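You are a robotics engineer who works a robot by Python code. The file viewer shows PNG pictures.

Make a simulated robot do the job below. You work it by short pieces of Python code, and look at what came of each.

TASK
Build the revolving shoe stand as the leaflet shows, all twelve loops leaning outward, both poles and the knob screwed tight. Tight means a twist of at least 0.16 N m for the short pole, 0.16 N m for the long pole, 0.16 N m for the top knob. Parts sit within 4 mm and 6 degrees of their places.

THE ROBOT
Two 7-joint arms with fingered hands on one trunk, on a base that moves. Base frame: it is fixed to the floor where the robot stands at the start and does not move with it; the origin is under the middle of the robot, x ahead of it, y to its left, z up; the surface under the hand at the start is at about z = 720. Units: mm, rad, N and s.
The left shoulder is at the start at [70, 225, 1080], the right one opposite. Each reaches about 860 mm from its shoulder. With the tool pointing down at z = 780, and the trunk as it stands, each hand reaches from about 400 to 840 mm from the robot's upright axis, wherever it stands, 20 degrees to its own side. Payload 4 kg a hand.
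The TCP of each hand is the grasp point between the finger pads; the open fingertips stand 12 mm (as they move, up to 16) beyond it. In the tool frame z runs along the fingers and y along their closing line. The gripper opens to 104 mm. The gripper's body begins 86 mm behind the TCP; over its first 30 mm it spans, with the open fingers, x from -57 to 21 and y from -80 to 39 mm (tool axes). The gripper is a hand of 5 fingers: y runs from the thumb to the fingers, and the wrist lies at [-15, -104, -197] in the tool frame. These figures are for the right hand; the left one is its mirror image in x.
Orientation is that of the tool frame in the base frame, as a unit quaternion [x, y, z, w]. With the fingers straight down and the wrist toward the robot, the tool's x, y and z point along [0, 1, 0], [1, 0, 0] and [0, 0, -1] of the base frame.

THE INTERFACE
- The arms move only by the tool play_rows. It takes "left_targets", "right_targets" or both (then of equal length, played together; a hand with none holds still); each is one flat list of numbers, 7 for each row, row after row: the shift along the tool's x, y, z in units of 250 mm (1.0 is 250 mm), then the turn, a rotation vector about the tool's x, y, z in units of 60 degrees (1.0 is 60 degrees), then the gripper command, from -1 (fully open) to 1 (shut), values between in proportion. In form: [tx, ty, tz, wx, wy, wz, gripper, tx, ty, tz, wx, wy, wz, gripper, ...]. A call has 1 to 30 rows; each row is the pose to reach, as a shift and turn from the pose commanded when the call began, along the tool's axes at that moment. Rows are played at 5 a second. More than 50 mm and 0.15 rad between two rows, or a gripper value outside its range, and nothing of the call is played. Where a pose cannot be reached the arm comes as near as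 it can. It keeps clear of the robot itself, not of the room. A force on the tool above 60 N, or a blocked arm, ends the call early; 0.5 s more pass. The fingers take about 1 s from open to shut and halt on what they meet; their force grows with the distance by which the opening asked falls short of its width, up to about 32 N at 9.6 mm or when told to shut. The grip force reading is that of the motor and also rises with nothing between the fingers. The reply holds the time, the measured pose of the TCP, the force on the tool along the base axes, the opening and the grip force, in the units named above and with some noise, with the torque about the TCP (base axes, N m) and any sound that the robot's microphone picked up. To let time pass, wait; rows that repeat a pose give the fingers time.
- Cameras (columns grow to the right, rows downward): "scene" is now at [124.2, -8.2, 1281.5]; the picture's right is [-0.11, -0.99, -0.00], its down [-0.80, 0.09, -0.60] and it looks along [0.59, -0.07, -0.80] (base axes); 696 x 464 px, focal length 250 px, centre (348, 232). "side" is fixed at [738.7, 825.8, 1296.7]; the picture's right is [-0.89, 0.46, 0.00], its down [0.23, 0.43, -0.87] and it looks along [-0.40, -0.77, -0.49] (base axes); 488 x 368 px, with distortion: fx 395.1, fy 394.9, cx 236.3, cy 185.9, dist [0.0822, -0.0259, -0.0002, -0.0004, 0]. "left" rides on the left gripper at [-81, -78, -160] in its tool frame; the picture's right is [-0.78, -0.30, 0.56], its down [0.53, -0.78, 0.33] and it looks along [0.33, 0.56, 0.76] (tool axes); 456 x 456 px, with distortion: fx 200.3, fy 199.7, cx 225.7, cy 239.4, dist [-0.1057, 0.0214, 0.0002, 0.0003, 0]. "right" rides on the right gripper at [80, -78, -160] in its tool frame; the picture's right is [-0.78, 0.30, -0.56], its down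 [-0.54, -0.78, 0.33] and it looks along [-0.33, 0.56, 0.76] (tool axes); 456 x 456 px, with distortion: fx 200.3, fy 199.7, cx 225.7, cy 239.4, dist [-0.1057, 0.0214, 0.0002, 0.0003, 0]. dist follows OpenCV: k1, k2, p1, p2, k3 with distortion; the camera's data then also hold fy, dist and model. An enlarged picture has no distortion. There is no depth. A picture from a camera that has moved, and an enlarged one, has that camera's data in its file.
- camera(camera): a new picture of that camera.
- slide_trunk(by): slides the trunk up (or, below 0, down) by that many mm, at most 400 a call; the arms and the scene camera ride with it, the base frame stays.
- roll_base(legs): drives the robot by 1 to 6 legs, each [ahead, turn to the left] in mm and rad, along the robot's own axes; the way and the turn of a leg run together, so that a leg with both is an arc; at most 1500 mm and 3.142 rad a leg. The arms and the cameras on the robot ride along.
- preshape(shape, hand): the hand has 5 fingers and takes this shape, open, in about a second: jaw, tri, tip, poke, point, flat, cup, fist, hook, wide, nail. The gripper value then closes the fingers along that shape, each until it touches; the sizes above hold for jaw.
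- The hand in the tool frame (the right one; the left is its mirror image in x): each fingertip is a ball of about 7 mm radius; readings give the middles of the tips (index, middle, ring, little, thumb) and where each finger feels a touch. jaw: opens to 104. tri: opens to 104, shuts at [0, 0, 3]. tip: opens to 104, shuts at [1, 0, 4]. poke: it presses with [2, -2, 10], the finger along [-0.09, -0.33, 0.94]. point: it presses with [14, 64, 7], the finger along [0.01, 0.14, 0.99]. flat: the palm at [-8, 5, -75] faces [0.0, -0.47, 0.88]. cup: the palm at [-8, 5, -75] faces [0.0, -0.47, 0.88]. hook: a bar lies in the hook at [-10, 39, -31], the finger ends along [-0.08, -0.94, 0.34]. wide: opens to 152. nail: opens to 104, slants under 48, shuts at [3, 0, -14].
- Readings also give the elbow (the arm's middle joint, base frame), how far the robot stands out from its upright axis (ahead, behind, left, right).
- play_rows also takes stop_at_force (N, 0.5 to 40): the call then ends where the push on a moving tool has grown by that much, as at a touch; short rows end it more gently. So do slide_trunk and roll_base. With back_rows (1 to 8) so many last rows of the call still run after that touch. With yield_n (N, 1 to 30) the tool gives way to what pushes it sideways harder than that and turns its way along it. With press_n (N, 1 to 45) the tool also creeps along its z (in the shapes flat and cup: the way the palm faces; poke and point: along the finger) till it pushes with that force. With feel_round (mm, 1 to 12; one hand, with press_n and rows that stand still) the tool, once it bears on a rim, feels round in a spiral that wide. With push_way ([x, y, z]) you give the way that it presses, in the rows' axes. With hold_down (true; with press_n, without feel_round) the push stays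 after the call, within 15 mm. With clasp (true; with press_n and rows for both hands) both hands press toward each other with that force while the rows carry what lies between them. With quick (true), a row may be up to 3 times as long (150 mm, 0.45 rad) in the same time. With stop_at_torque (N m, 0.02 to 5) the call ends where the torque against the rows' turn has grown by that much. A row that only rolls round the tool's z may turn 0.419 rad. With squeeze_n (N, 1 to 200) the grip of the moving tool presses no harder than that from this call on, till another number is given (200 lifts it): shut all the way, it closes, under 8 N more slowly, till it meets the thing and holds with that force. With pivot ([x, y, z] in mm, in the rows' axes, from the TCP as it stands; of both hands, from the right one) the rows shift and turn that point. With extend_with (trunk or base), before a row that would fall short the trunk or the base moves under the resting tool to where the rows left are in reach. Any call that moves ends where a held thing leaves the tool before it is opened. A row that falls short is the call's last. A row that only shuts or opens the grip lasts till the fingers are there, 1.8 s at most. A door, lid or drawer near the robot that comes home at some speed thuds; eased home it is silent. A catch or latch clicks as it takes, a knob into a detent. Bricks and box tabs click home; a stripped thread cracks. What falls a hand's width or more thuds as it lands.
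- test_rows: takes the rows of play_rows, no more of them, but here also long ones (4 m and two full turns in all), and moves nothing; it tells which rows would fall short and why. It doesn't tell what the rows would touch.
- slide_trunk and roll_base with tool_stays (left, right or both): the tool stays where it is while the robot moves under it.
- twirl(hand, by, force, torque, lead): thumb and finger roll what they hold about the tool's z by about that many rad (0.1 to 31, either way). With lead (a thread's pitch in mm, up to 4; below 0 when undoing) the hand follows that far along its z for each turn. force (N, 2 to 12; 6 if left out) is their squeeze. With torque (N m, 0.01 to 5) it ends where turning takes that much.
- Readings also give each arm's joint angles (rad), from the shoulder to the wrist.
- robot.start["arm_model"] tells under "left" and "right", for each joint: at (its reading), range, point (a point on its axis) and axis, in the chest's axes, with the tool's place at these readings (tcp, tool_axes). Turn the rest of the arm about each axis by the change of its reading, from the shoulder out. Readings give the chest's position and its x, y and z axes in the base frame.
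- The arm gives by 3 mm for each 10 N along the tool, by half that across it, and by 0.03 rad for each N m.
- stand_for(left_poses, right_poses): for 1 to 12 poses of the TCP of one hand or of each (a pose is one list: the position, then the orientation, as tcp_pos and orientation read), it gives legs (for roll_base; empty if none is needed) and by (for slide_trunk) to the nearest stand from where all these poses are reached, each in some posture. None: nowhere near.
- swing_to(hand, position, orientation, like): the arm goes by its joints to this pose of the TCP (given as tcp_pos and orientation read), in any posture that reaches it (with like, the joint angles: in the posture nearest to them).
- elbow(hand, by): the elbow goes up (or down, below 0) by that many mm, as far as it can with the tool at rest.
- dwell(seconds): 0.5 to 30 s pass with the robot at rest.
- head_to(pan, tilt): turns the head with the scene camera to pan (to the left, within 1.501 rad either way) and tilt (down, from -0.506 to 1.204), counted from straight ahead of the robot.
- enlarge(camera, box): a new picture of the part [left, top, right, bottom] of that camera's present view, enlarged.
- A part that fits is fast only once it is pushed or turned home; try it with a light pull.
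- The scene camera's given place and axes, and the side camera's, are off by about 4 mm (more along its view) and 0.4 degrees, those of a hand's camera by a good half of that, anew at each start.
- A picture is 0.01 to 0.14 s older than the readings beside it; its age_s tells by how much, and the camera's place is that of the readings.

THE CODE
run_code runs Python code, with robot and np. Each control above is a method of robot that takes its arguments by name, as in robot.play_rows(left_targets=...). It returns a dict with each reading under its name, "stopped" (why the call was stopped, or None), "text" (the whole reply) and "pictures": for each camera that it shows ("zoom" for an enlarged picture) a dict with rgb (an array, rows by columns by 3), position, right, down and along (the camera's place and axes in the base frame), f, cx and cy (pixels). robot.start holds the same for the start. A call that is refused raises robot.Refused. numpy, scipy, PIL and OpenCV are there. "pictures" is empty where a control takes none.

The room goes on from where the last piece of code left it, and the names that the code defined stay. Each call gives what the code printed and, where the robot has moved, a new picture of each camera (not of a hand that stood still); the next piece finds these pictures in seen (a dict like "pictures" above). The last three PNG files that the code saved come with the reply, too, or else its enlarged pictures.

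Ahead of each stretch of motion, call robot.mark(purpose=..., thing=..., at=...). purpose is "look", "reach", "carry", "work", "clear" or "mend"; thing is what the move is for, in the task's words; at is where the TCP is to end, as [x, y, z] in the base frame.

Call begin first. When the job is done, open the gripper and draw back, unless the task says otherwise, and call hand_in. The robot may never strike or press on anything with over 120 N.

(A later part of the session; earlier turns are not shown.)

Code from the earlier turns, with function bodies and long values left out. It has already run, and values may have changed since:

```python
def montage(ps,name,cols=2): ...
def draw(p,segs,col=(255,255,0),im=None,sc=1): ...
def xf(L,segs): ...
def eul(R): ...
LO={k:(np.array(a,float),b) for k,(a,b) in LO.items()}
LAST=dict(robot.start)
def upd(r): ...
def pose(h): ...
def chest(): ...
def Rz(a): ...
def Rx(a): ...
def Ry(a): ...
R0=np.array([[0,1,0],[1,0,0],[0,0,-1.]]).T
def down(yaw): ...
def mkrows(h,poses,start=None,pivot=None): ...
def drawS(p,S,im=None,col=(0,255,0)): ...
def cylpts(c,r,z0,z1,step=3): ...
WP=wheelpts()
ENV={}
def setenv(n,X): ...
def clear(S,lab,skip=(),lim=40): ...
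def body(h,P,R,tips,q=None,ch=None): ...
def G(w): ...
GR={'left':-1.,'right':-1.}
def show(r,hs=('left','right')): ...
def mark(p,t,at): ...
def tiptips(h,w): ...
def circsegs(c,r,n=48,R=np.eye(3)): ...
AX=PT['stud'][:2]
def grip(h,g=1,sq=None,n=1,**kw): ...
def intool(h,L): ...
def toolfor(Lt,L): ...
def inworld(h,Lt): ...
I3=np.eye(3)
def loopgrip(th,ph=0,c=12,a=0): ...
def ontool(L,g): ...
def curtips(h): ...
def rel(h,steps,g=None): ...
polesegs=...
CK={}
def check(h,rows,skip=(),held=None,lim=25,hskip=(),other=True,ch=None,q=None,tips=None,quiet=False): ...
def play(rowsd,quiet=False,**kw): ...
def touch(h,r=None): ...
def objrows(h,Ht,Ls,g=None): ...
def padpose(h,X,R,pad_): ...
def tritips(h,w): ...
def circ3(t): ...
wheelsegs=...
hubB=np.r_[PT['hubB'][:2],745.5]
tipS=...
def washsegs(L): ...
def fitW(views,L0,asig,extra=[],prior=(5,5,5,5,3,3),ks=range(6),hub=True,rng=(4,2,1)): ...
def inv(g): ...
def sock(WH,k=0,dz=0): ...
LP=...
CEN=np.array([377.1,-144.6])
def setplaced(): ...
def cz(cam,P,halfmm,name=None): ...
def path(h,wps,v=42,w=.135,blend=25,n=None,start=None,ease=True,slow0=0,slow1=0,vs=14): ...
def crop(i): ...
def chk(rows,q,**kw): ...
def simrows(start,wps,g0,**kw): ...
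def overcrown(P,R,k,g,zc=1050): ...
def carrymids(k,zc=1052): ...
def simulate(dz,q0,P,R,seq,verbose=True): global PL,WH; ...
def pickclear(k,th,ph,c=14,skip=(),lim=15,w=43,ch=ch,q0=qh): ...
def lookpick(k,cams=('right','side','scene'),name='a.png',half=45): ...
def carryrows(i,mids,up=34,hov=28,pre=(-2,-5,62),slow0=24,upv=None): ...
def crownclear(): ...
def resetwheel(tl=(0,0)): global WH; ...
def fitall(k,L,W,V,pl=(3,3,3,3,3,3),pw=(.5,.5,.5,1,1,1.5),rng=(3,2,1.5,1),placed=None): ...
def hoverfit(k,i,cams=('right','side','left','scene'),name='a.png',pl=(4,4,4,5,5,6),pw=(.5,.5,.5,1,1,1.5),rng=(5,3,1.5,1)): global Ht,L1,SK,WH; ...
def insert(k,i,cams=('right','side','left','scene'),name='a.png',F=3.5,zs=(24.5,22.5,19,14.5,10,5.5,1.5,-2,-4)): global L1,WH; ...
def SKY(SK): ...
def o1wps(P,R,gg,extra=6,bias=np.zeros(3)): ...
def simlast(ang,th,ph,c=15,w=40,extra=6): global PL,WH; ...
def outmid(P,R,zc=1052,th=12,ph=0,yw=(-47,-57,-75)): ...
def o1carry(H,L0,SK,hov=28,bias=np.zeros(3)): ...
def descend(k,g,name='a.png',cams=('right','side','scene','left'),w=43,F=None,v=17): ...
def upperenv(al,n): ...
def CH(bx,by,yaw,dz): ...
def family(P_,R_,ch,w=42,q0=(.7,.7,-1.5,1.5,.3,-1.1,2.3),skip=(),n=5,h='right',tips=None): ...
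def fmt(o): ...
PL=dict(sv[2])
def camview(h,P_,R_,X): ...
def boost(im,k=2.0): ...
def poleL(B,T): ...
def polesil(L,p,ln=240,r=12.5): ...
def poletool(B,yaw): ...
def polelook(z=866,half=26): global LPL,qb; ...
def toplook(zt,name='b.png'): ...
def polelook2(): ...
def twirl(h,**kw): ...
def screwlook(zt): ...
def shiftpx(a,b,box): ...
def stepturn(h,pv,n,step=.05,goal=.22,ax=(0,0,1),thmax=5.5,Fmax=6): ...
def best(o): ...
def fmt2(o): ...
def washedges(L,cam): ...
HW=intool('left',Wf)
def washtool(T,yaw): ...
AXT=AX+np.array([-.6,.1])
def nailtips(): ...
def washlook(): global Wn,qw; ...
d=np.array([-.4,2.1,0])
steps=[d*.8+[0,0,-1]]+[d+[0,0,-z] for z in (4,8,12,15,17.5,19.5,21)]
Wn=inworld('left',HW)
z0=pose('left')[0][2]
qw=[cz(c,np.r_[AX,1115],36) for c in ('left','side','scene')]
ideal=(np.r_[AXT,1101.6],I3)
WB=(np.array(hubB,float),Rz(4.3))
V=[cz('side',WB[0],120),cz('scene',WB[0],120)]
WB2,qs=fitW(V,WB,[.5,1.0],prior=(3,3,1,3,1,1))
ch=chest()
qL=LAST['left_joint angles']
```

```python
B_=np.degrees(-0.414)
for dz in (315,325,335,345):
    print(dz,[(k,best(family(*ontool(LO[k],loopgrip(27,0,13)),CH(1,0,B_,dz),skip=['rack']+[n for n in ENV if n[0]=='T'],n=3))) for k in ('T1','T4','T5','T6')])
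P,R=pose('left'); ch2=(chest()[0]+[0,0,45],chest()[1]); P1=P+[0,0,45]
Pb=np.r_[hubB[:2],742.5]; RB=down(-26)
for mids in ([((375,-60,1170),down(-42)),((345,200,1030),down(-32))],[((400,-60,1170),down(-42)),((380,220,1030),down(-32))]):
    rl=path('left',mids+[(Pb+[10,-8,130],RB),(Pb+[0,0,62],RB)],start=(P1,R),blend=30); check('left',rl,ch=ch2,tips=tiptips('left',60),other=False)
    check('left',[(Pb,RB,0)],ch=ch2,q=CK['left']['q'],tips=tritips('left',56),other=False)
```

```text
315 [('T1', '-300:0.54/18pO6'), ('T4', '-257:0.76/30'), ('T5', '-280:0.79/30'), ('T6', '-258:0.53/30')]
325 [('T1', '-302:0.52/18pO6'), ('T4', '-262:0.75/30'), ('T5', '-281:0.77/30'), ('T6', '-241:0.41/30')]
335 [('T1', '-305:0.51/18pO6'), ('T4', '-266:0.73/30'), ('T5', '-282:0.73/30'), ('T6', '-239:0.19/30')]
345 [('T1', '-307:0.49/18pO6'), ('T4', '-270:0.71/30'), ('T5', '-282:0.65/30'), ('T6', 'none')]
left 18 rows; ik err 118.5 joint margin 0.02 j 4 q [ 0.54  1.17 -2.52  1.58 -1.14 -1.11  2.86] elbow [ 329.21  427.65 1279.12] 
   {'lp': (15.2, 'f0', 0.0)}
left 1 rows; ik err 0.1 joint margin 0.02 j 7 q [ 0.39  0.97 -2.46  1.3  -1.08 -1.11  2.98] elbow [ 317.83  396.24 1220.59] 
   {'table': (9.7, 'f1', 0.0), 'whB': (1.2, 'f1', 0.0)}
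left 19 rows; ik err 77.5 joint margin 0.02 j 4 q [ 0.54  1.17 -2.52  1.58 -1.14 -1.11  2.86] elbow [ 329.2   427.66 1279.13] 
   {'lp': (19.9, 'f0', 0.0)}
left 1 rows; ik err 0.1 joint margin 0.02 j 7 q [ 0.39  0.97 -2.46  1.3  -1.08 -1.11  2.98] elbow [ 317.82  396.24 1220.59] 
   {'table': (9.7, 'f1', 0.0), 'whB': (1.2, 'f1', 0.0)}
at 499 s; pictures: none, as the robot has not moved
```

```python
ch2=(chest()[0]+[0,0,42],chest()[1]); P1=P+[0,0,42]
for yb in (34,4,-26):
  RB=down(yb)
  for mids in ([((410,-100,1165),down(-42)),((475,50,1085),down(-30+(yb+26)*.3)),((425,200,930),down(-28+(yb+26)*.65))],
             [((410,-100,1165),down(-42)),((450,40,1065),down(-30+(yb+26)*.3)),((390,170,900),down(-28+(yb+26)*.65))]):
    rl=path('left',mids+[(Pb+[18,-18,105],RB),(Pb+[0,0,62],RB)],start=(P1,R),blend=30); check('left',rl,ch=ch2,tips=tiptips('left',60),other=False)
    check('left',[(Pb,RB,0)],ch=ch2,q=CK['left']['q'],tips=tritips('left',56),other=False)
```

```text
left 19 rows; ik err 0.1 joint margin 0.02 j 7 q [ 0.17  1.19 -1.89  1.8  -0.39 -1.25  2.98] elbow [ 291.79  444.97 1266.26] 
   {}
left 1 rows; ik err 0.1 joint margin 0.02 j 7 q [ 0.04  1.04 -1.73  1.53 -0.4  -1.14  2.98] elbow [ 269.21  426.76 1219.86] 
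   {'table': (9.9, 'f1', 0.0), 'whB': (2.5, 'f1', 0.0)}
left 19 rows; ik err 0.1 joint margin 0.02 j 7 q [ 0.17  1.19 -1.89  1.8  -0.39 -1.25  2.98] elbow [ 291.79  444.97 1266.26] 
   {}
left 1 rows; ik err 0.1 joint margin 0.02 j 7 q [ 0.04  1.04 -1.73  1.53 -0.4  -1.14  2.98] elbow [ 269.21  426.76 1219.86] 
   {'table': (9.9, 'f1', 0.0), 'whB': (2.5, 'f1', 0.0)}
left 19 rows; ik err 0.2 joint margin 0.06 j 7 q [ 0.42  1.17 -2.33  1.71 -0.75 -1.2   2.94] elbow [ 317.57  432.49 1270.57] 
   {}
left 1 rows; ik err 0.1 joint margin 0.02 j 7 q [ 0.22  1.03 -2.11  1.44 -0.76 -1.11  2.98] elbow [ 293.75  416.3  1222.81] 
   {'table': (9.7, 'f1', 0.0), 'whB': (0.5, 'f1', 0.0)}
left 19 rows; ik err 0.1 joint margin 0.06 j 4 q [ 0.41  1.18 -2.3   1.71 -0.76 -1.2   2.93] elbow [ 315.69  434.04 1271.27] 
   {}
left 1 rows; ik err 0.1 joint margin 0.02 j 7 q [ 0.22  1.03 -2.11  1.44 -0.76 -1.11  2.98] elbow [ 293.72  416.32 1222.82] 
   {'table': (9.7, 'f1', 0.0), 'whB': (0.5, 'f1', 0.0)}
left 19 rows; ik err 0.2 joint margin 0.08 j 4 q [ 0.44  1.22 -2.37  1.59 -1.19 -1.05  2.82] elbow [ 316.1   440.62 1285.23] 
   {}
left 1 rows; ik err 0.2 joint margin 0.05 j 7 q [ 0.34  1.02 -2.35  1.32 -1.13 -1.07  2.95] elbow [ 310.17  407.97 1225.31] 
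   {'table': (9.7, 'f1', 0.0), 'whB': (1.2, 'f1', 0.0)}
left 19 rows; ik err 0.2 joint margin 0.07 j 4 q [ 0.4   1.23 -2.31  1.59 -1.2  -1.03  2.82] elbow [ 311.98  443.84 1286.9 ] 
   {}
left 1 rows; ik err 0.2 joint margin 0.06 j 7 q [ 0.31  1.03 -2.3   1.32 -1.15 -1.05  2.94] elbow [ 306.3   411.96 1227.18] 
   {'table': (9.7, 'f1', 0.0), 'whB': (1.2, 'f1', 0.0)}
at 499 s; pictures: none, as the robot has not moved
```

```python
for yb in (-40,-56,-70,-86):
    RB=down(yb); mids=[((415,-100,1165),down(-45)),((480,50,1085),down(-45+(yb+45)*.3)),((428,205,930),down(-45+(yb+45)*.65))]
    rl=path('left',mids+[(Pb+[18,-18,105],RB),(Pb+[0,0,62],RB)],start=(P1,R),blend=30); check('left',rl,ch=ch2,tips=tiptips('left',60),other=False)
    check('left',[(Pb,RB,0)],ch=ch2,q=CK['left']['q'],tips=tritips('left',56),other=False)
```

```text
left 19 rows; ik err 0.2 joint margin 0.11 j 4 q [ 0.46  1.24 -2.37  1.53 -1.41 -0.97  2.8 ] elbow [ 316.26  443.63 1292.28] 
   {}
left 1 rows; ik err 0.2 joint margin 0.08 j 7 q [ 0.35  1.03 -2.36  1.26 -1.35 -1.01  2.92] elbow [ 311.4   410.53 1229.73] 
   {'table': (9.9, 'f1', 0.0), 'whB': (1.5, 'f0', 0.0)}
left 19 rows; ik err 0.2 joint margin 0.12 j 4 q [ 0.46  1.28 -2.31  1.47 -1.7  -0.85  2.8 ] elbow [ 314.4   448.05 1300.43] 
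   {}
left 1 rows; ik err 0.2 joint margin 0.09 j 7 q [ 0.35  1.06 -2.31  1.19 -1.63 -0.93  2.91] elbow [ 311.25  415.02 1235.7 ] 
   {'table': (10.0, 'f1', 0.0), 'whB': (1.5, 'f0', 0.0)}
left 19 rows; ik err 0.2 joint margin 0.08 j 7 q [ 0.18  1.33 -1.88  1.43 -2.12 -0.69  2.9 ] elbow [ 293.21  462.78 1309.9 ] 
   {}
left 1 rows; ik err 0.1 joint margin 0.02 j 7 q [ 0.16  1.12 -1.92  1.14 -2.11 -0.77  2.98] elbow [ 288.74  435.07 1246.08] 
   {'table': (9.8, 'f1', 0.0), 'whB': (-0.1, 'f1', 0.0)}
left 19 rows; ik err 2.0 joint margin 0.02 j 5 q [-0.87  1.11 -0.28  1.39  2.67 -0.6  -2.52] elbow [ 179.13  488.07 1293.73] 
   {}
left 1 rows; ik err 0.0 joint margin 0.3 j 5 q [-0.59  0.95 -0.45  1.09  2.56 -0.71 -2.54] elbow [ 172.81  456.93 1229.01] 
   {'table': (9.9, 'f1', 0.0), 'whB': (0.1, 'f1', 0.0)}
at 499 s; pictures: none, as the robot has not moved
```

```python
RB=down(-40); yb=-40
mark('clear','red washer',pose('left')[0]+[0,0,42]); r=upd(robot.slide_trunk(by=42)); show(r)
mids=[((415,-100,1168),down(-45)),((480,50,1085),down(-43.5)),((428,205,930),down(-42))]
rl=path('left',mids+[(Pb+[18,-18,105],RB),(Pb+[0,0,62],RB,-.4)],blend=30)
ok=check('left',rl,tips=curtips('left')); t=robot.test_rows(left_targets=mkrows('left',rl,pose('left')))['text']; print(t[:200])
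if ok and 'every row' in t:
    mark('reach','second wheel',Pb); r=play({'left':rl})
    r=upd(robot.preshape(shape='tri',hand='left')); GR['left']=G(LAST['left_width']); print(LAST['left_joint angles'])
    V=[cz('side',WB[0],120),cz('left',WB[0],120)]
    WB3,qs=fitW(V,WB2,[.5,1.5],prior=(3,3,1,3,1,1)); print(WB3[0],eul(WB3[1]))
    montage([crop(drawS(q,tipS('left'),draw(q,wheelsegs(WB3),(0,255,0)))) for q in qs],'a.png',2)
```

```text
left [ 376.2 -145.1 1152.1] R [-44.57  -0.13   1.19] w 57.5 ff 0.1 F [0.7, 0.0, 0.8] T [-0.02, -0.02, 0.02] el [486.1, 191.8, 1390.0]
right [ 349.9 -558.1 1052.4] R [-58.79   0.41   0.23] w 41.1 ff 0.0 F [0.5, 0.8, -0.3] T [-0.01, 0.0, 0.01] el [-1.5, -558.6, 1350.4]
t 499.9 stopped: None [] chest z 1403.7
left 19 rows; ik err 0.2 joint margin 0.11 j 4 q [ 0.46  1.25 -2.37  1.54 -1.41 -0.96  2.79] elbow [ 315.91  445.2  1292.43] 
   {}
every row is in reach
left fingertips at the last pose, as now bent (base frame): [[305.0, 350.0, 810.0], [281.0, 382.0, 850.0], [289.0, 396.0, 858.0], [295.0, 405.0, 865.0], [251.0, 396.0, 811.0]]
left [277.8 371.7 801.3] R [-39.95  -0.56   0.12] w 72.8 ff 0.0 F [0.4, -0.6, 0.0] T [0.0, -0.01, -0.03] el [306.0, 451.1, 1294.1]
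t 504.2 stopped: None ["left joints allow a turn about the tool's z of: [1.396, -4.189]"] chest z 1406.7
[0.318, 1.269, -2.176, 1.51, -1.47, -0.918, 2.806]
edgefit [276.41 370.33 745.9    4.28   0.03  -0.22] shifts [-0.06  0.05  0.21  0.94] n [93, 108] med 0.12
[276.41 370.33 745.9 ] [ 4.28 -0.22  0.02]
at 505 s; pictures: scene, right, left, side, a.png
```

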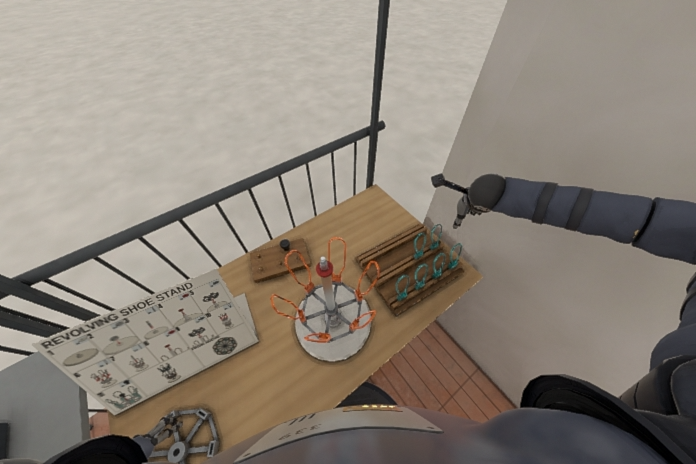

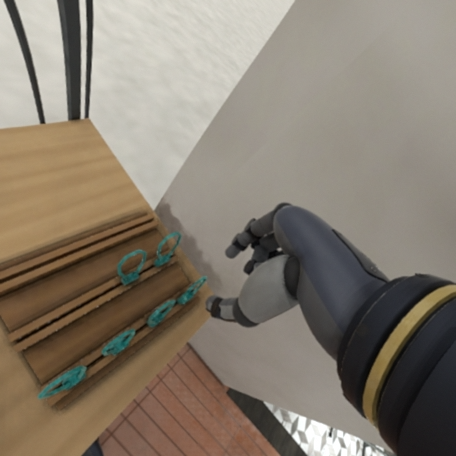

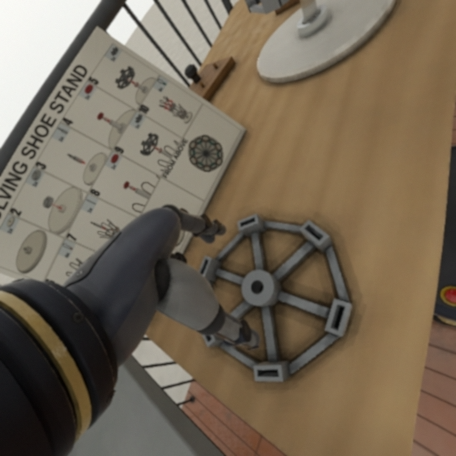

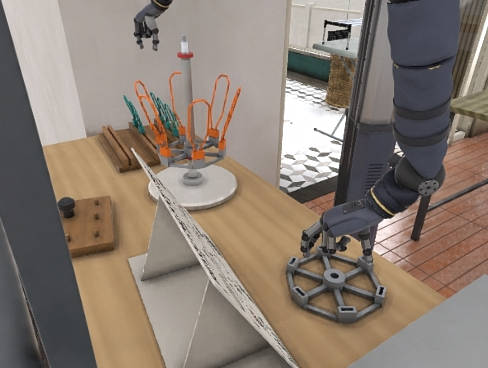

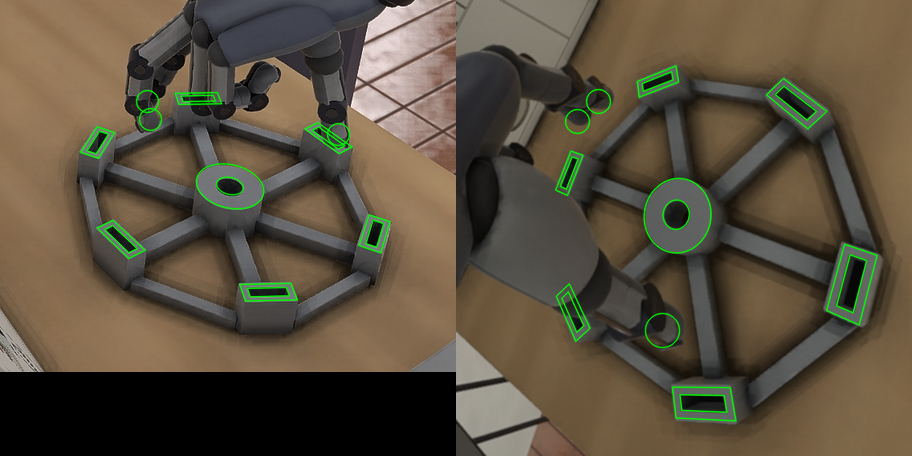

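```python
tg=padpose('left',np.r_[WB3[0][:2],742.8],RB,[.1,-.9,0])
r=play({'left':path('left',[(tg[0]+[0,0,25],RB,G(64)),(tg[0],RB,G(58))],v=24,slow1=8,vs=9,blend=6)}); print(touch('left'),curtips('left')[[0,1,4]],LAST['left_joint angles'])
qs=[cz(c,WB3[0],48) for c in ('side','left')]; montage([crop(drawS(q,tipS('left'),draw(q,wheelsegs(WB3),(0,255,0)))) for q in qs],'a.png',2)
```

```text
left [275.7 368.3 742.2] R [-40.05   0.15  -0.06] w 58.1 ff 0.1 F [-0.5, -0.8, -1.0] T [-0.01, -0.03, 0.03] el [295.3, 429.7, 1237.7]
t 506.9 stopped: None ["left joints allow a turn about the tool's z of: [1.571, -5.411]"] chest z 1403.1
None [[ -9.4  37.9   5. ]
 [  9.1  36.    4.2]
 [  0.3 -36.1   2.4]] [0.218, 1.091, -2.115, 1.274, -1.452, -0.92, 2.894]
at 507 s; pictures: scene, left, side, a.png
```

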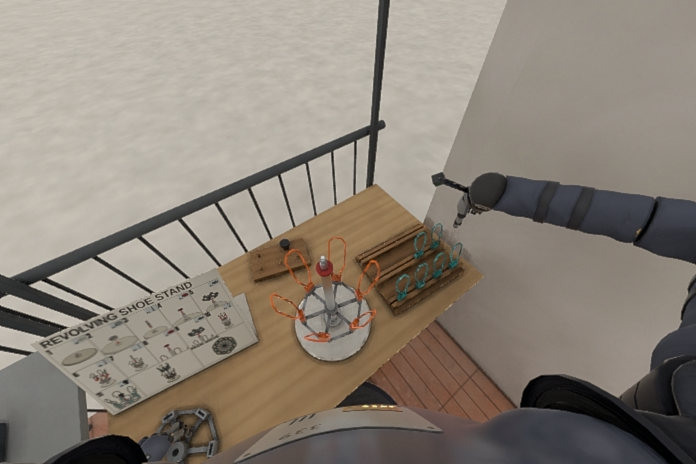

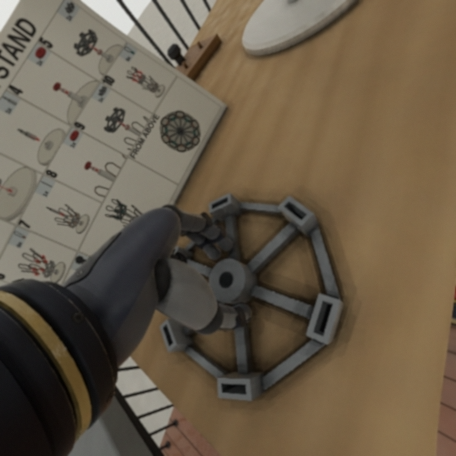

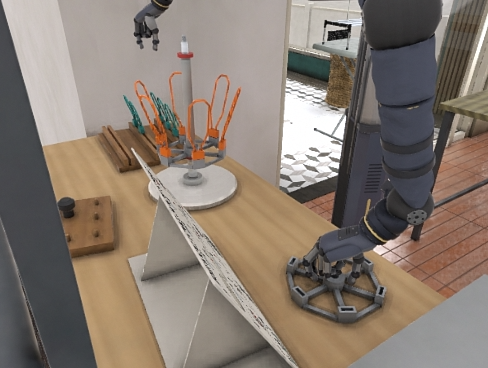

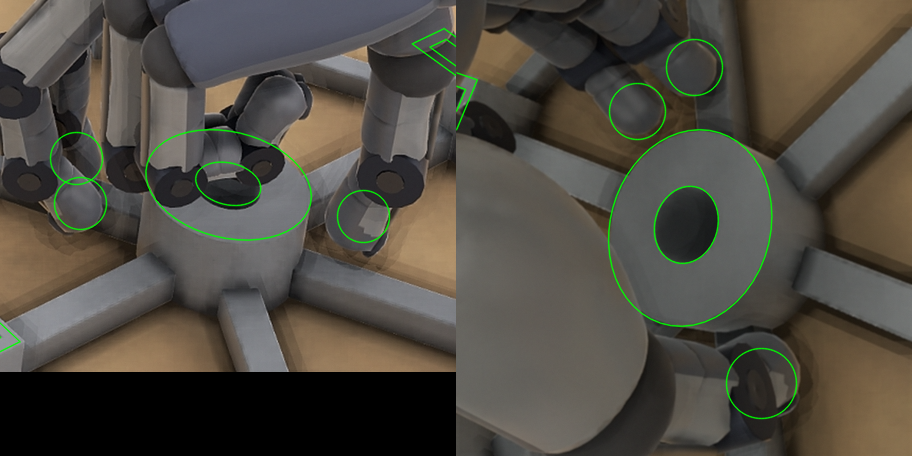

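```python
grip('left',1,16,n=2); print(touch('left'),curtips('left')[[0,1,4]])
ENV.pop('whB'); P,R=pose('left'); c=circ3(curtips('left')); print(c)
HB=(np.array([c[0],c[1],-3.4]),R.T@WB3[1]); y0=eul(R@R0.T)[0]
heldB=WP[::4]@HB[1].T+HB[0]
def wheeltool(T,yaw): return toolfor(HB,(np.array(T,float),Rz(4.28+yaw-y0)))
T0=P+R@HB[0]
for mids in ([([400,225,930],-44),([468,70,1085],-50),([432,-75,1190],-57)],[([385,215,930],-44),([455,60,1095],-52),([420,-90,1192],-58)]):
    wl=[wheeltool(T0+[3,-3,50],y0)]+[wheeltool(*m) for m in mids]+[wheeltool(np.r_[AXT,1188],-60),wheeltool(np.r_[AXT,1175],-60)]
    rl=path('left',wl,v=40,slow0=8,slow1=8,blend=26); check('left',rl[2:],held=heldB,tips=curtips('left'),lim=45)
```

```text
left [277.  368.  742.3] R [-40.05   0.05  -0.1 ] w 32.7 ff 14.1 F [0.4, -0.3, -0.3] T [-0.01, -0.04, 0.04] el [295.3, 429.7, 1237.7]
t 508.4 stopped: None ["left joints allow a turn about the tool's z of: [1.571, -5.411]"] chest z 1403.1
[-8.5, 18.1, 5.1] [0.1, -32.1, 3.7]
[[-6.8, 12.1, 4.8], None, None, None, [1.6, -26.0, 3.1]] [[ -8.5  18.1   5.1]
 [  9.2  20.6   4.4]
 [  0.1 -32.1   3.7]]
[ 3.88 -5.62]
left 22 rows; ik err 0.2 joint margin 0.12 j 4 q [ 1.37  0.6  -1.5   2.31  0.85 -1.34  1.11] elbow [ 478.48  222.94 1347.7 ] 
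   {'pO4*': (20.8, 'held', 11.0), 'w2*': (33.9, 'held', 15.0), 'lp*': (9.2, 'held', 16.0), 'lp': (23.7, 'f0', 21.0)}
left 22 rows; ik err 0.2 joint margin 0.1 j 4 q [ 1.38  0.6  -1.51  2.31  0.85 -1.33  1.11] elbow [ 478.85  222.91 1349.85] 
   {'pO4*': (17.8, 'held', 11.0), 'lp*': (3.4, 'held', 16.0), 'w2*': (29.7, 'held', 15.0), 'lp': (23.7, 'f0', 21.0)}
at 508 s; pictures: scene, left, side
```

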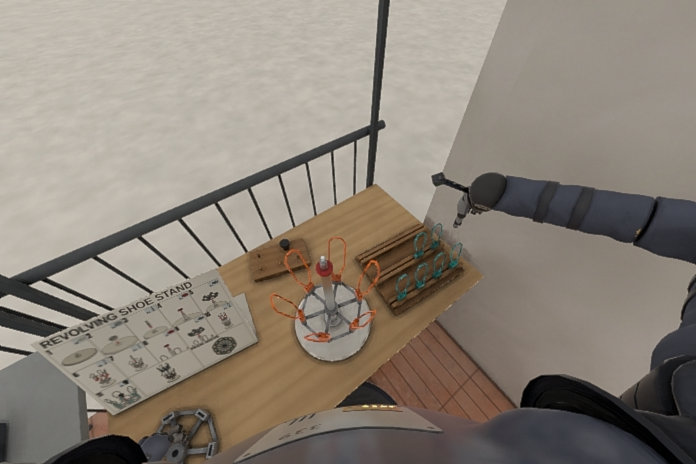

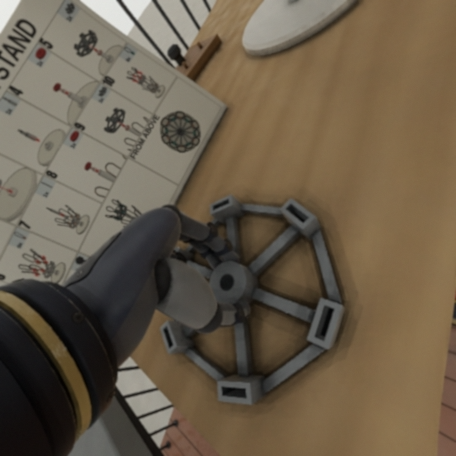

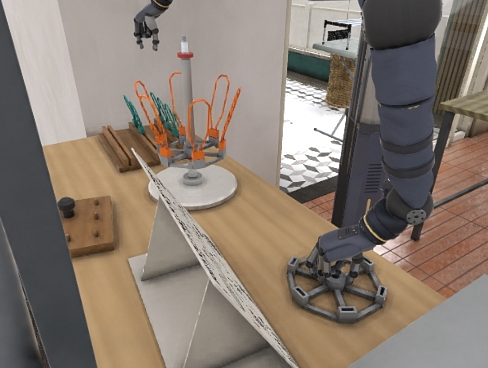

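```python
V=[cz('side',WB3[0],120),cz('left',WB3[0],110),cz('left',WB3[0],45)]
WB4,qs=fitW(V,(WB3[0]+R@np.array([0,-4,0]),WB3[1]),[.5,1.5,1.5],prior=(4,4,1,3,2,2),rng=(5,3,1)); print(WB4[0],eul(WB4[1]),intool('left',WB4)[0])
qs=[cz(c,WB4[0],42) for c in ('side','left')]; montage([crop(q['rgb']) for q in qs]+[crop(drawS(q,tipS('left'),draw(q,wheelsegs(WB4),(0,255,0)))) for q in qs],'a.png',4)
```

```text
edgefit [276.1  371.28 745.95   3.85   0.13  -0.1 ] shifts [-0.7   0.43  0.78  0.34  0.04  0.01] n [88, 100, 10] med 0.09
[276.1  371.28 745.95] [ 3.85 -0.11  0.12] [ 1.92 -2.8  -3.65]
at 508 s; pictures: a.png
```

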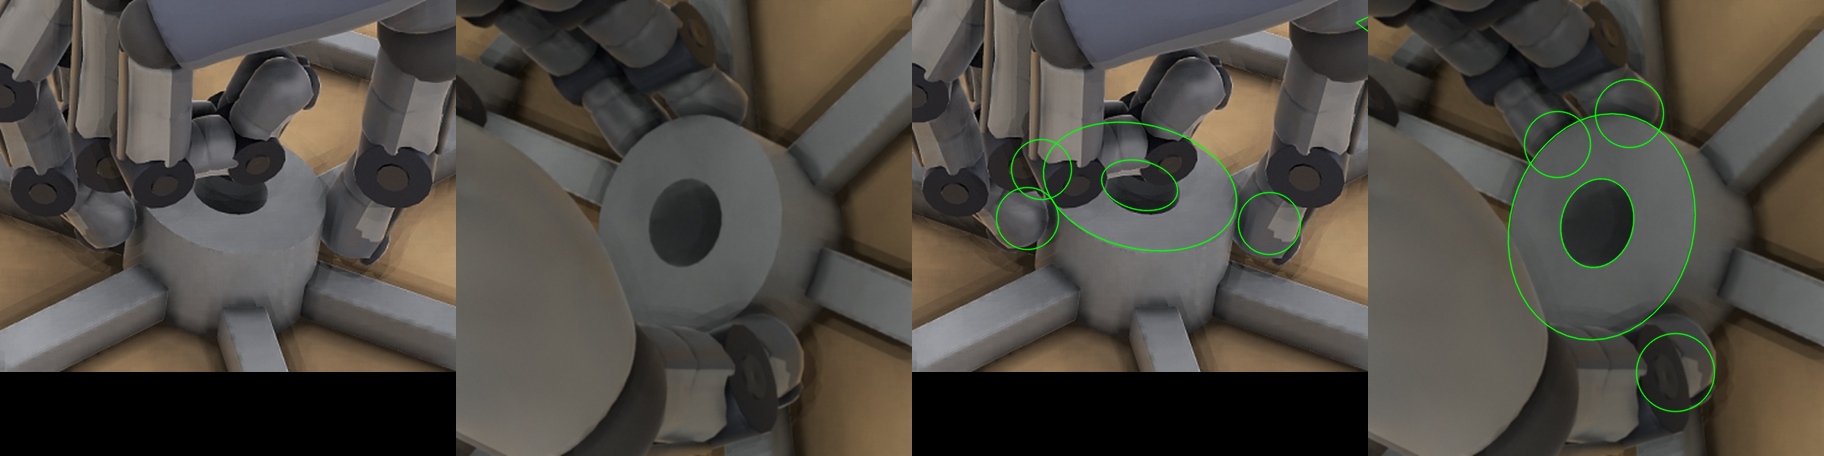

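```python
HB=intool('left',WB4); HB=(HB[0]+[-.6,-.3,0],HB[1]); heldB=WP[::4]@HB[1].T+HB[0]; T0=P+R@HB[0]
mids=[([405,225,935],-44),([480,75,1105],-50),([455,-45,1197],-56)]
wl=[wheeltool(T0+[3,-3,50],y0)]+[wheeltool(*m) for m in mids]+[wheeltool(np.r_[AXT+[4,4],1193],-60),wheeltool(np.r_[AXT,1176],-60)]
rl=path('left',wl,v=40,slow0=8,slow1=8,blend=24); ok=check('left',rl[2:],held=heldB,tips=curtips('left'),lim=45)
def wheelhover():
    global WU,HB
    W0=inworld('left',HB); V=[cz('side',W0[0],120),cz('left',W0[0],110),cz('scene',W0[0],120)]
    WU,qs=fitW(V,W0,[.5,1.5,1.0],prior=(3,3,3,3,3,3),rng=(5,3,1)); print('wheel',WU[0],eul(WU[1]),'model',W0[0])
    q2=[cz(c,np.r_[AX,WU[0][2]-22],40) for c in ('side','left','scene')]
    ideal=(np.r_[AXT,WU[0][2]],WU[1]); hub=lambda W: xf(W,circsegs([0,0,0],21)+circsegs([0,0,-26],21)+circsegs([0,0,0],8.2))
    montage([crop(draw(q,wheelsegs(WU),(0,255,0))) for q in qs]+[crop(draw(q,polesegs((np.r_[AXT,853.6],I3),240)+washsegs((np.r_[AXT,1101.8],I3)),(0,255,0),draw(q,hub(ideal)))) for q in q2],'a.png',3)
if ok and CK['left']['mg']>.08:
    mark('carry','second wheel',np.r_[AXT,1124]); r=play({'left':rl}); print(touch('left')); wheelhover()
```

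```text
left 23 rows; ik err 0.2 joint margin 0.14 j 4 q [ 1.31  0.61 -1.44  2.32  0.84 -1.38  1.08] elbow [ 474.95  226.65 1332.43] 
   {'leaflet*': (43.9, 'held', 8.0), 'pO4*': (36.6, 'held', 11.0), 'lp*': (17.1, 'held', 22.0), 'lp': (22.0, 'f0', 22.0)}
left [ 375.  -147.8 1169.6] R [-59.62   0.01  -0.47] w 27.9 ff 16.1 F [-1.1, -0.2, -1.5] T [0.0, 0.01, 0.0] el [471.3, 224.3, 1331.7]
t 513.8 stopped: None ["left joints allow a turn about the tool's z of: [4.014, -1.745]"] chest z 1406.3
[[-7.0, 12.6, 4.5], [7.9, 15.4, 4.4], None, None, [1.8, -23.8, 3.0]]
edgefit [ 376.98 -145.69 1173.4   -17.28   -0.01    1.31] shifts [-0.1   0.14 -0.44  2.04  1.38  0.27] n [94, 100, 72] med 0.12
wheel [ 376.98 -145.69 1173.4 ] [-17.29   1.25  -0.4 ] model [ 374.6  -144.44 1173.24]
at 514 s; pictures: scene, left, side, a.png
```

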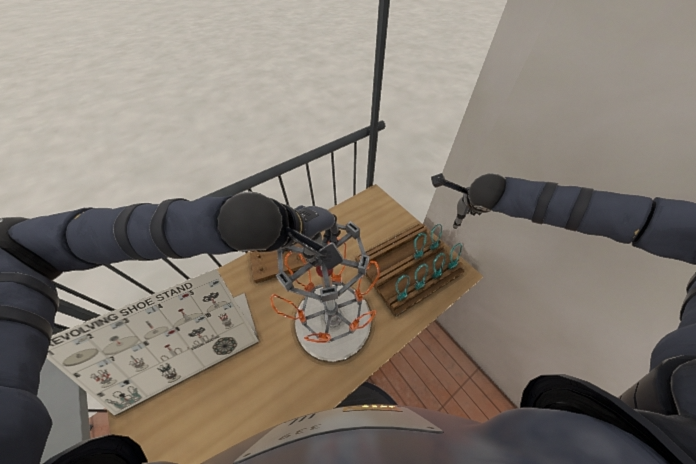

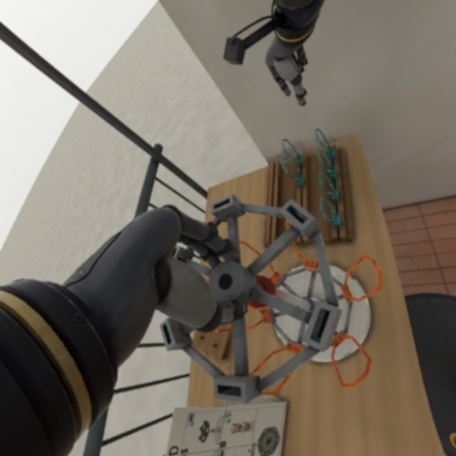

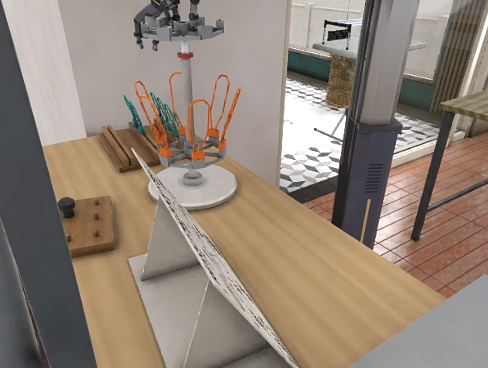

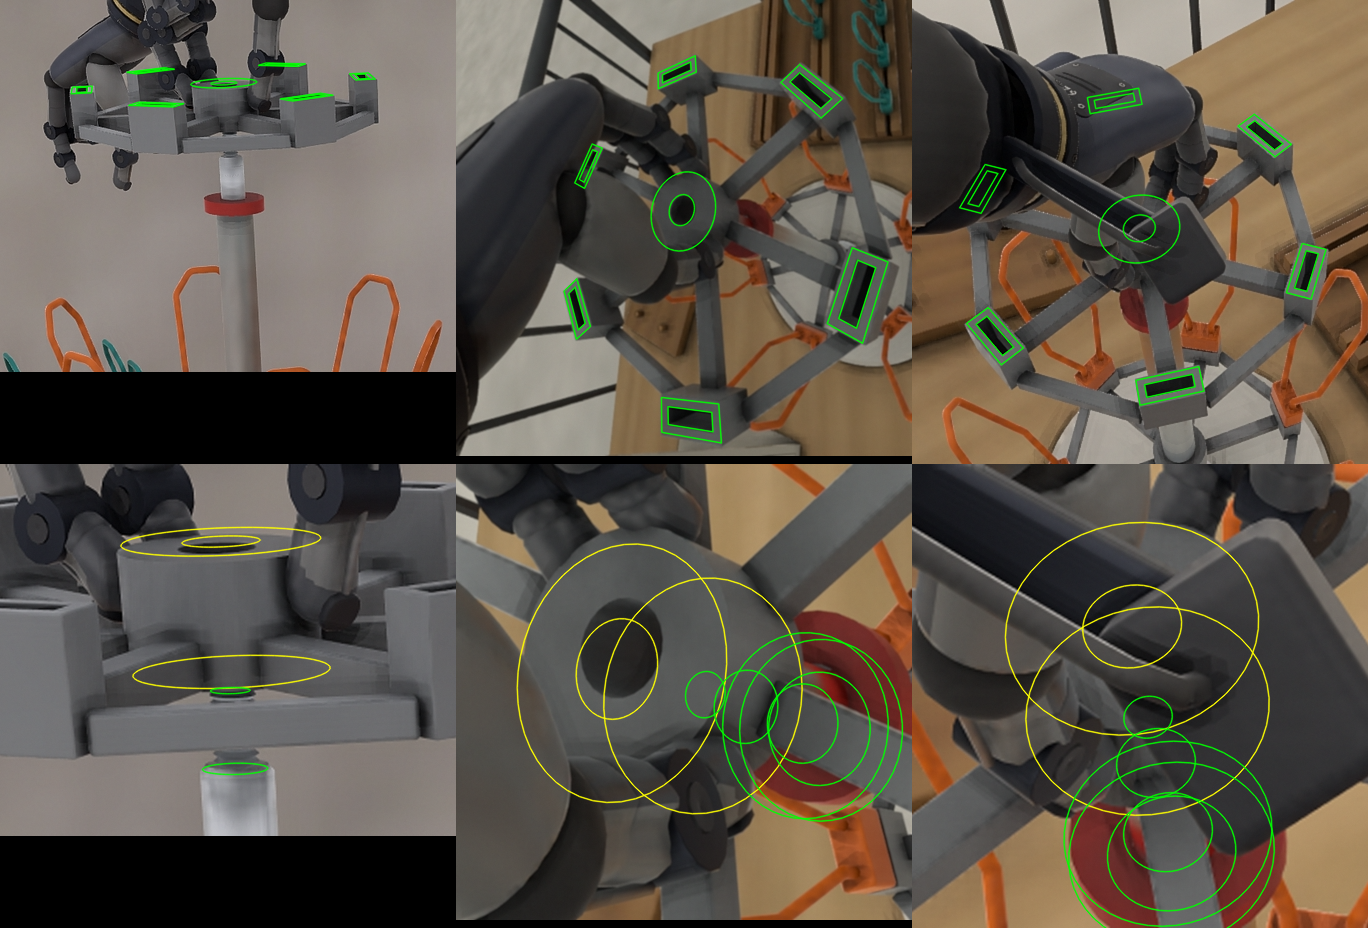

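```python
Wc=(np.r_[AXT+[.9,-.2],WU[0][2]],WU[1]); HB=intool('left',Wc); yw=eul(WU[1])[0]
rows=objrows('left',HB,[(np.r_[AXT,z],Rz(yw)) for z in (1171,1166.5,1162,1157.5,1154,1150.5,1146,1141,1136,1131.5,1128.5,1126,1124.5)])
z0=pose('left')[0][2]; r=play({'left':rows},stop_at_force=4); print('down',z0-pose('left')[0][2],touch('left')); wheelhover()
```

```text
left [ 374.8 -147.4 1125.6] R [-59.51  -0.57   0.79] w 28.6 ff 16.0 F [-1.6, -1.1, -1.4] T [0.0, -0.01, 0.01] el [467.7, 229.2, 1310.3]
t 517.0 stopped: stopped in row 13 (left hand): the force on the tool changed by as much as was asked; the commanded pose now lies on the row's line, as far along as the tool got ["left joints allow a turn about the tool's z of: [4.014, -1.745]", "stopped in row 13 (left hand): the force on the tool changed by as much as was asked; the commanded pose now lies on the row's line, as far along as the tool got"] chest z 1405.1
down 44.0 [[-5.7, 13.2, 4.1], [6.2, 14.2, 4.2], None, None, [0.8, -23.7, 2.7]]
edgefit [ 376.27 -145.52 1128.44  -17.72   -0.38    0.06] shifts [-0.33  0.48  0.87 -0.16  1.6   0.01] n [97, 90, 72] med 0.13
wheel [ 376.27 -145.52 1128.44] [-17.72  -0.06  -0.38] model [ 376.61 -143.76 1129.45]
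at 517 s; pictures: scene, left, side, a.png
```

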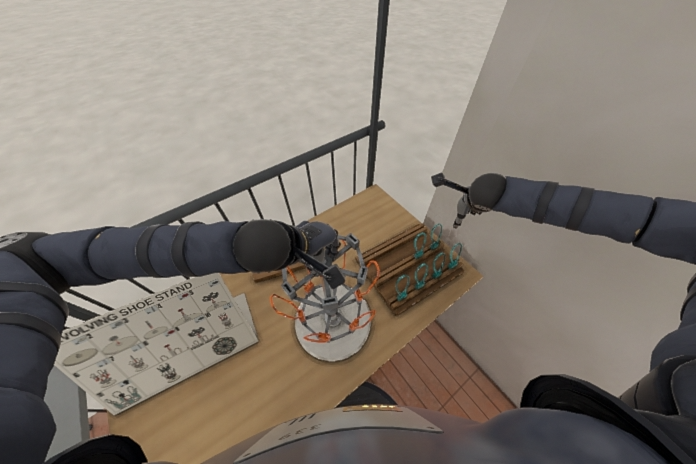

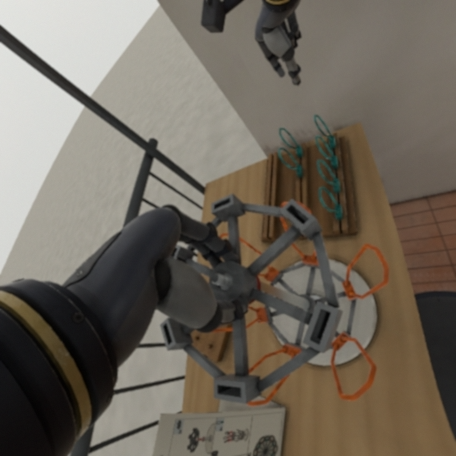

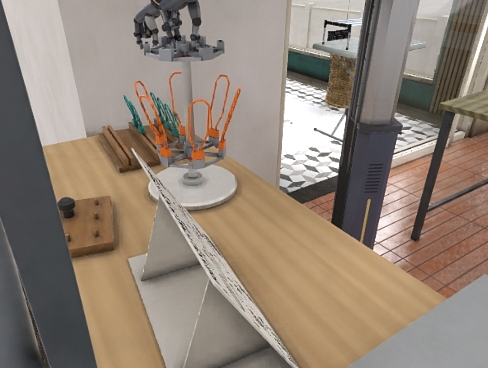

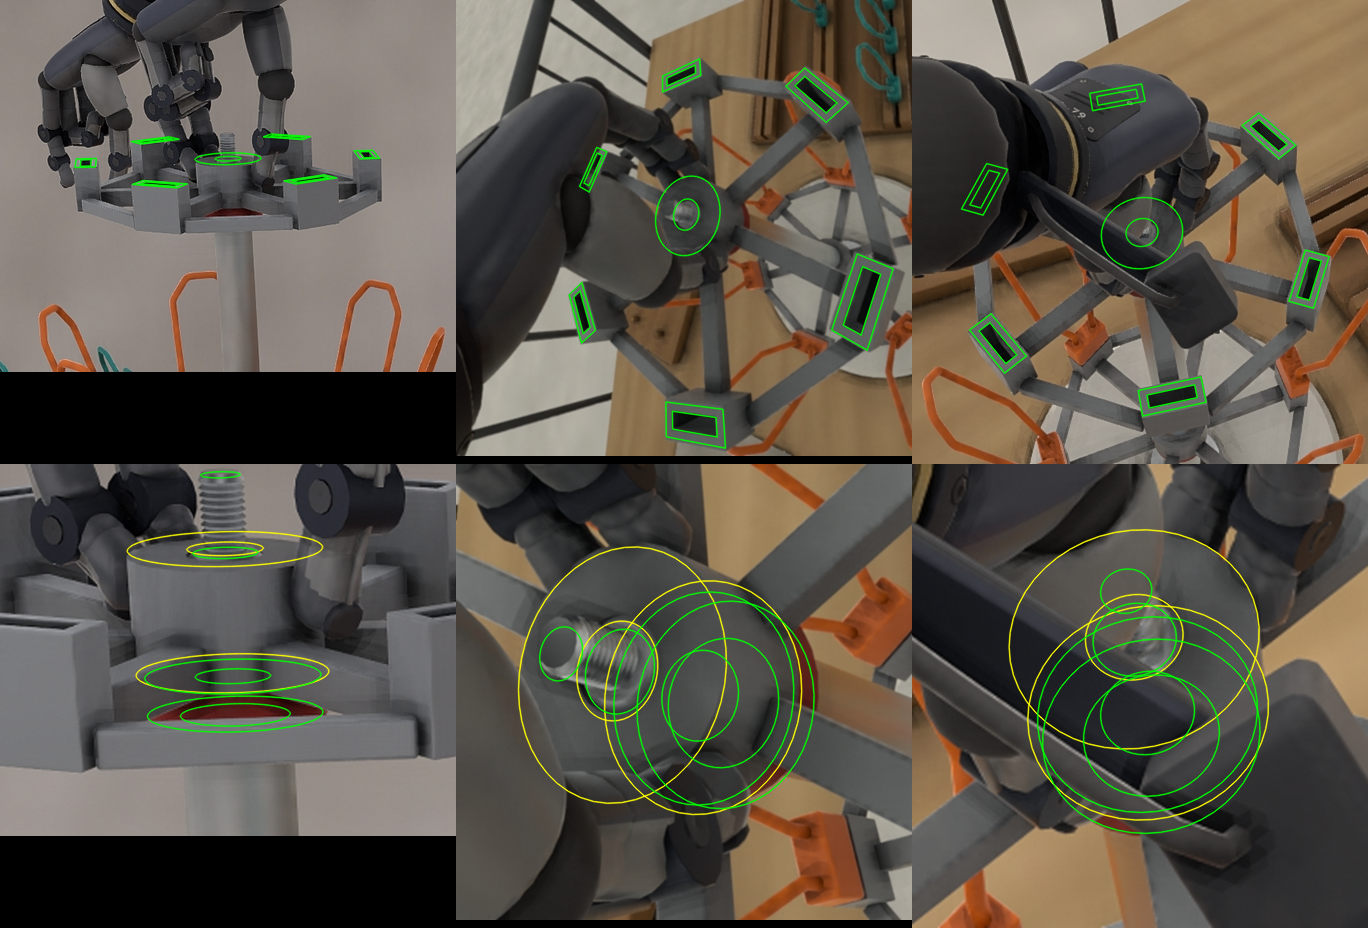

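```python
mark('clear','second wheel',pose('left')[0]+[0,0,55]); grip('left',G(66))
ENV['whL']=ENV.pop('wh'); PLO=dict(PL); PL={}; CENL=CEN.copy(); CEN=np.array([376.4,-145.0]); BIAS=np.array([2.0,-.9,-.5])
WH=(np.r_[CEN,1127.8],Rz(102.3)); setplaced()
APT=np.array([-.25,0,1.]); APT/=np.linalg.norm(APT)
def zcr(n): return 1205 if n<=2 else 1282
def tealout(P,R,k,gg,n,bias=np.zeros(3)):
    Pg,Rg=ontool(LO[k],gg); Pg=Pg-bias; zc=zcr(n); rad=np.r_[P[:2]-CEN,0]; rad/=np.linalg.norm(rad); y0=eul(R@R0.T)[0]
    if n<=2: m=[((385,-160,1200),down(y0-5)@Ry(27)),((350,-290,1190),down(-68)@Ry(27)@Rx(5))]
    else: m=[((400,-140,zc-35),down(y0-3)@Ry(30)@Rx(5)),((385,-215,zc),down(-58)@Ry(33)@Rx(10)),((365,-320,zc-12),down(-70)@Ry(33)@Rx(10))]
    return [(P-R[:,2]*40-rad*2,R)]+m+[(np.array([(Pg[0]+330)/2-15,min(-420,(Pg[1]-330)/2),1080]),down(-84)@Ry(28)@Rx(4)),(Pg+APT*150,Rg),(Pg+APT*40,Rg)],Pg,Rg
def tealin(L0,SK,n,hov=28,bias=np.zeros(3)):
    zc=zcr(n)-8; a=SKY(SK); x,y=L0[0][:2]
    if n<=2: m=[((345,-300,1165),25),((345,-175,1195),a-25)]
    else: m=[((365,-335,zc-10),20),((380,-215,zc+4),55),((372,-115,zc-30),a-10)]
    W=[(L0[0]+[0,0,34],L0[1]),(L0[0]+[-8,0,135],L0[1]),(np.array([(x+330)/2,min(-420,(y-330)/2),1060]),Rz(6))]+[(np.array(p,float),Rz(yy)) for p,yy in m]
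    return W+[(SK[0]+[0,0,62]-SK[1][:,0]*4,SK[1]),(SK[0]+[0,0,hov]-bias,SK[1])]
def simteal(q,P,R,seq,start=True):
    global WH,PL
    sv=(dict(ENV),WH,dict(PL)); out=[]
    try:
        for k,i,gg,ang in seq:
            wps,Pg,Rg=tealout(P,R,k,gg,len(PL))
            if len(PL)==0: wps=wps[-2:]
            rows=simrows((P,R),wps+[(Pg,Rg)],G(43)); q,d=chk(rows,q,tips=tiptips('right',43),other=False); d['n']=len(rows); out.append(('to '+k,d))
            ENV.pop(k); H=inv(gg); SK=sock(WH,i); hd=LP['T'][::4]@H[1].T+H[0]
            rows=simrows((Pg,Rg),[toolfor(H,L) for L in tealin(LO[k],SK,len(PL))+[SK]],1,blend=22,slow0=24); q,d=chk(rows[2:-2],q,tips=tiptips('right',26),held=hd,other=False); d['n']=len(rows); out.append(('carry '+k,d))
            P,R=rows[-1][:2]; c=np.r_[CEN,P[2]]; dd={}
            for t in np.linspace(0,1,8):
                r_=(c+Rz(ang*t)@(P-c),Rz(ang*t)@R,1); W0=WH; WH=(WH[0],Rz(ang*t)@WH[1]); setplaced(); WH=W0; q,d=chk([r_],q,tips=tiptips('right',43),other=False,skip=('wh',))
                dd['mg']=min(dd.get('mg',9),d['mg']); dd['el']=d['el']
                for n_,v_ in d['near'].items(): dd[n_]=min(dd.get(n_,(99,)),v_[:2])
            out.append(('turn',dd)); WH=(WH[0],Rz(ang)@WH[1]); P,R=r_[:2]; PL[k]=i; setplaced()
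    finally:
        ENV.clear(); ENV.update(sv[0]); WH=sv[1]; PL=sv[2]
    for n_,d in out: print('  ',n_,str(d).replace('np.float64','').replace('array',''))
gT=loopgrip(27,0,12.5)
seq=[('T%d'%(j+1),j,gT,-60 if j<5 else 0) for j in range(6)]
simteal(np.array(LAST['right_joint angles']),*pose('right'),seq)
```

```text
left [ 375.4 -147.2 1125.8] R [-59.51  -0.49   0.93] w 67.9 ff 0.0 F [0.3, 0.0, -0.3] T [0.01, -0.01, -0.01] el [467.7, 229.2, 1310.3]
t 518.5 stopped: None ["left joints allow a turn about the tool's z of: [4.014, -1.745]"] chest z 1405.1
[-8.3, 39.9, 4.3] [-0.3, -41.8, 2.9]
   to T1 {'err': (0.1), 'mg': (0.02), 'near': {'T1': (3.7, 'th', 10.0), 'T2': (12.8, 'f0', 10.0), 'rack': (5.6, 'th', 10.0)}, 'el': ([  49., -444., 1160.]), 'n': 11}
   carry T1 {'err': (18.6), 'mg': (0.02), 'near': {'pO6': (9.8, 'cam', 0.0), 'rack*': (14.4, 'held', 0.0)}, 'el': ([ 185., -479., 1333.]), 'n': 26}
   turn {'mg': (0.18), 'el': ([ 230., -375., 1250.])}
   to T2 {'err': (0.2), 'mg': (0.02), 'near': {'pT1': (7.1, 'th', 0.0), 'T2': (3.7, 'th', 19.0), 'T3': (12.4, 'f0', 19.0), 'rack': (5.6, 'th', 19.0)}, 'el': ([  19., -465., 1172.]), 'n': 20}
   carry T2 {'err': (18.1), 'mg': (0.02), 'near': {'rack*': (14.5, 'held', 0.0)}, 'el': ([ 180., -474., 1307.]), 'n': 26}
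   turn {'mg': (0.16), 'el': ([ 220., -368., 1229.])}
   to T3 {'err': (0.4), 'mg': (0.02), 'near': {'pT2': (7.1, 'th', 0.0), 'T3': (3.7, 'th', 20.0), 'T4': (11.7, 'f0', 20.0), 'rack': (5.4, 'th', 20.0)}, 'el': ([  12., -480., 1186.]), 'n': 21}
   carry T3 {'err': (18.2), 'mg': (0.02), 'near': {'T4': (14.3, 'f0', 0.0), 'rack*': (14.1, 'held', 0.0)}, 'el': ([ 180., -474., 1307.]), 'n': 27}
   turn {'mg': (0.16), 'el': ([ 220., -368., 1229.])}
   to T4 {'err': (0.2), 'mg': (0.02), 'near': {'pT3': (7.4, 'th', 0.0), 'T4': (3.7, 'th', 23.0), 'rack': (6.0, 'th', 23.0)}, 'el': ([  -6., -462., 1166.]), 'n': 24}
   carry T4 {'err': (0.2), 'mg': (0.02), 'near': {'rack*': (14.3, 'held', 0.0), 'pT1*': (13.5, 'held', 17.5)}, 'el': ([ 172., -460., 1266.]), 'n': 31}
   turn {'mg': (0.13), 'el': ([ 203., -352., 1197.]), 'pT1': (-28.2, 'arm')}
   to T5 {'err': (0.8), 'mg': (0.02), 'near': {'pT1': (-20.7, 'arm', 0.0), 'pT4': (7.3, 'th', 0.0), 'T5': (3.7, 'th', 22.0), 'T6': (13.0, 'f0', 22.0), 'rack': (5.5, 'th', 22.0)}, 'el': ([  72., -420., 1149.]), 'n': 23}
   carry T5 {'err': (0.2), 'mg': (0.02), 'near': {'rack*': (13.6, 'held', 0.0), 'pT2*': (13.1, 'held', 16.0)}, 'el': ([ 172., -461., 1268.]), 'n': 30}
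   turn {'mg': (0.13), 'el': ([ 204., -353., 1199.]), 'pT1': (-4.0, 'arm'), 'pT2': (-28.4, 'arm')}
   to T6 {'err': (0.7), 'mg': (0.02), 'near': {'pT1': (13.4, 'arm', 0.0), 'pT2': (-20.5, 'arm', 0.0), 'pT5': (7.4, 'th', 0.0), 'T6': (3.7, 'th', 23.0), 'rack': (5.8, 'th', 23.0)}, 'el': ([ 109., -412., 1161.]), 'n': 24}
   carry T6 {'err': (0.2), 'mg': (0.02), 'near': {'rack*': (14.0, 'held', 0.0), 'pT3*': (13.5, 'held', 17.0)}, 'el': ([ 171., -460., 1265.]), 'n': 31}
   turn {'mg': (0.3), 'el': ([ 154., -457., 1240.]), 'pT2': (10.8, 'arm')}
at 519 s; pictures: scene, left, side
```

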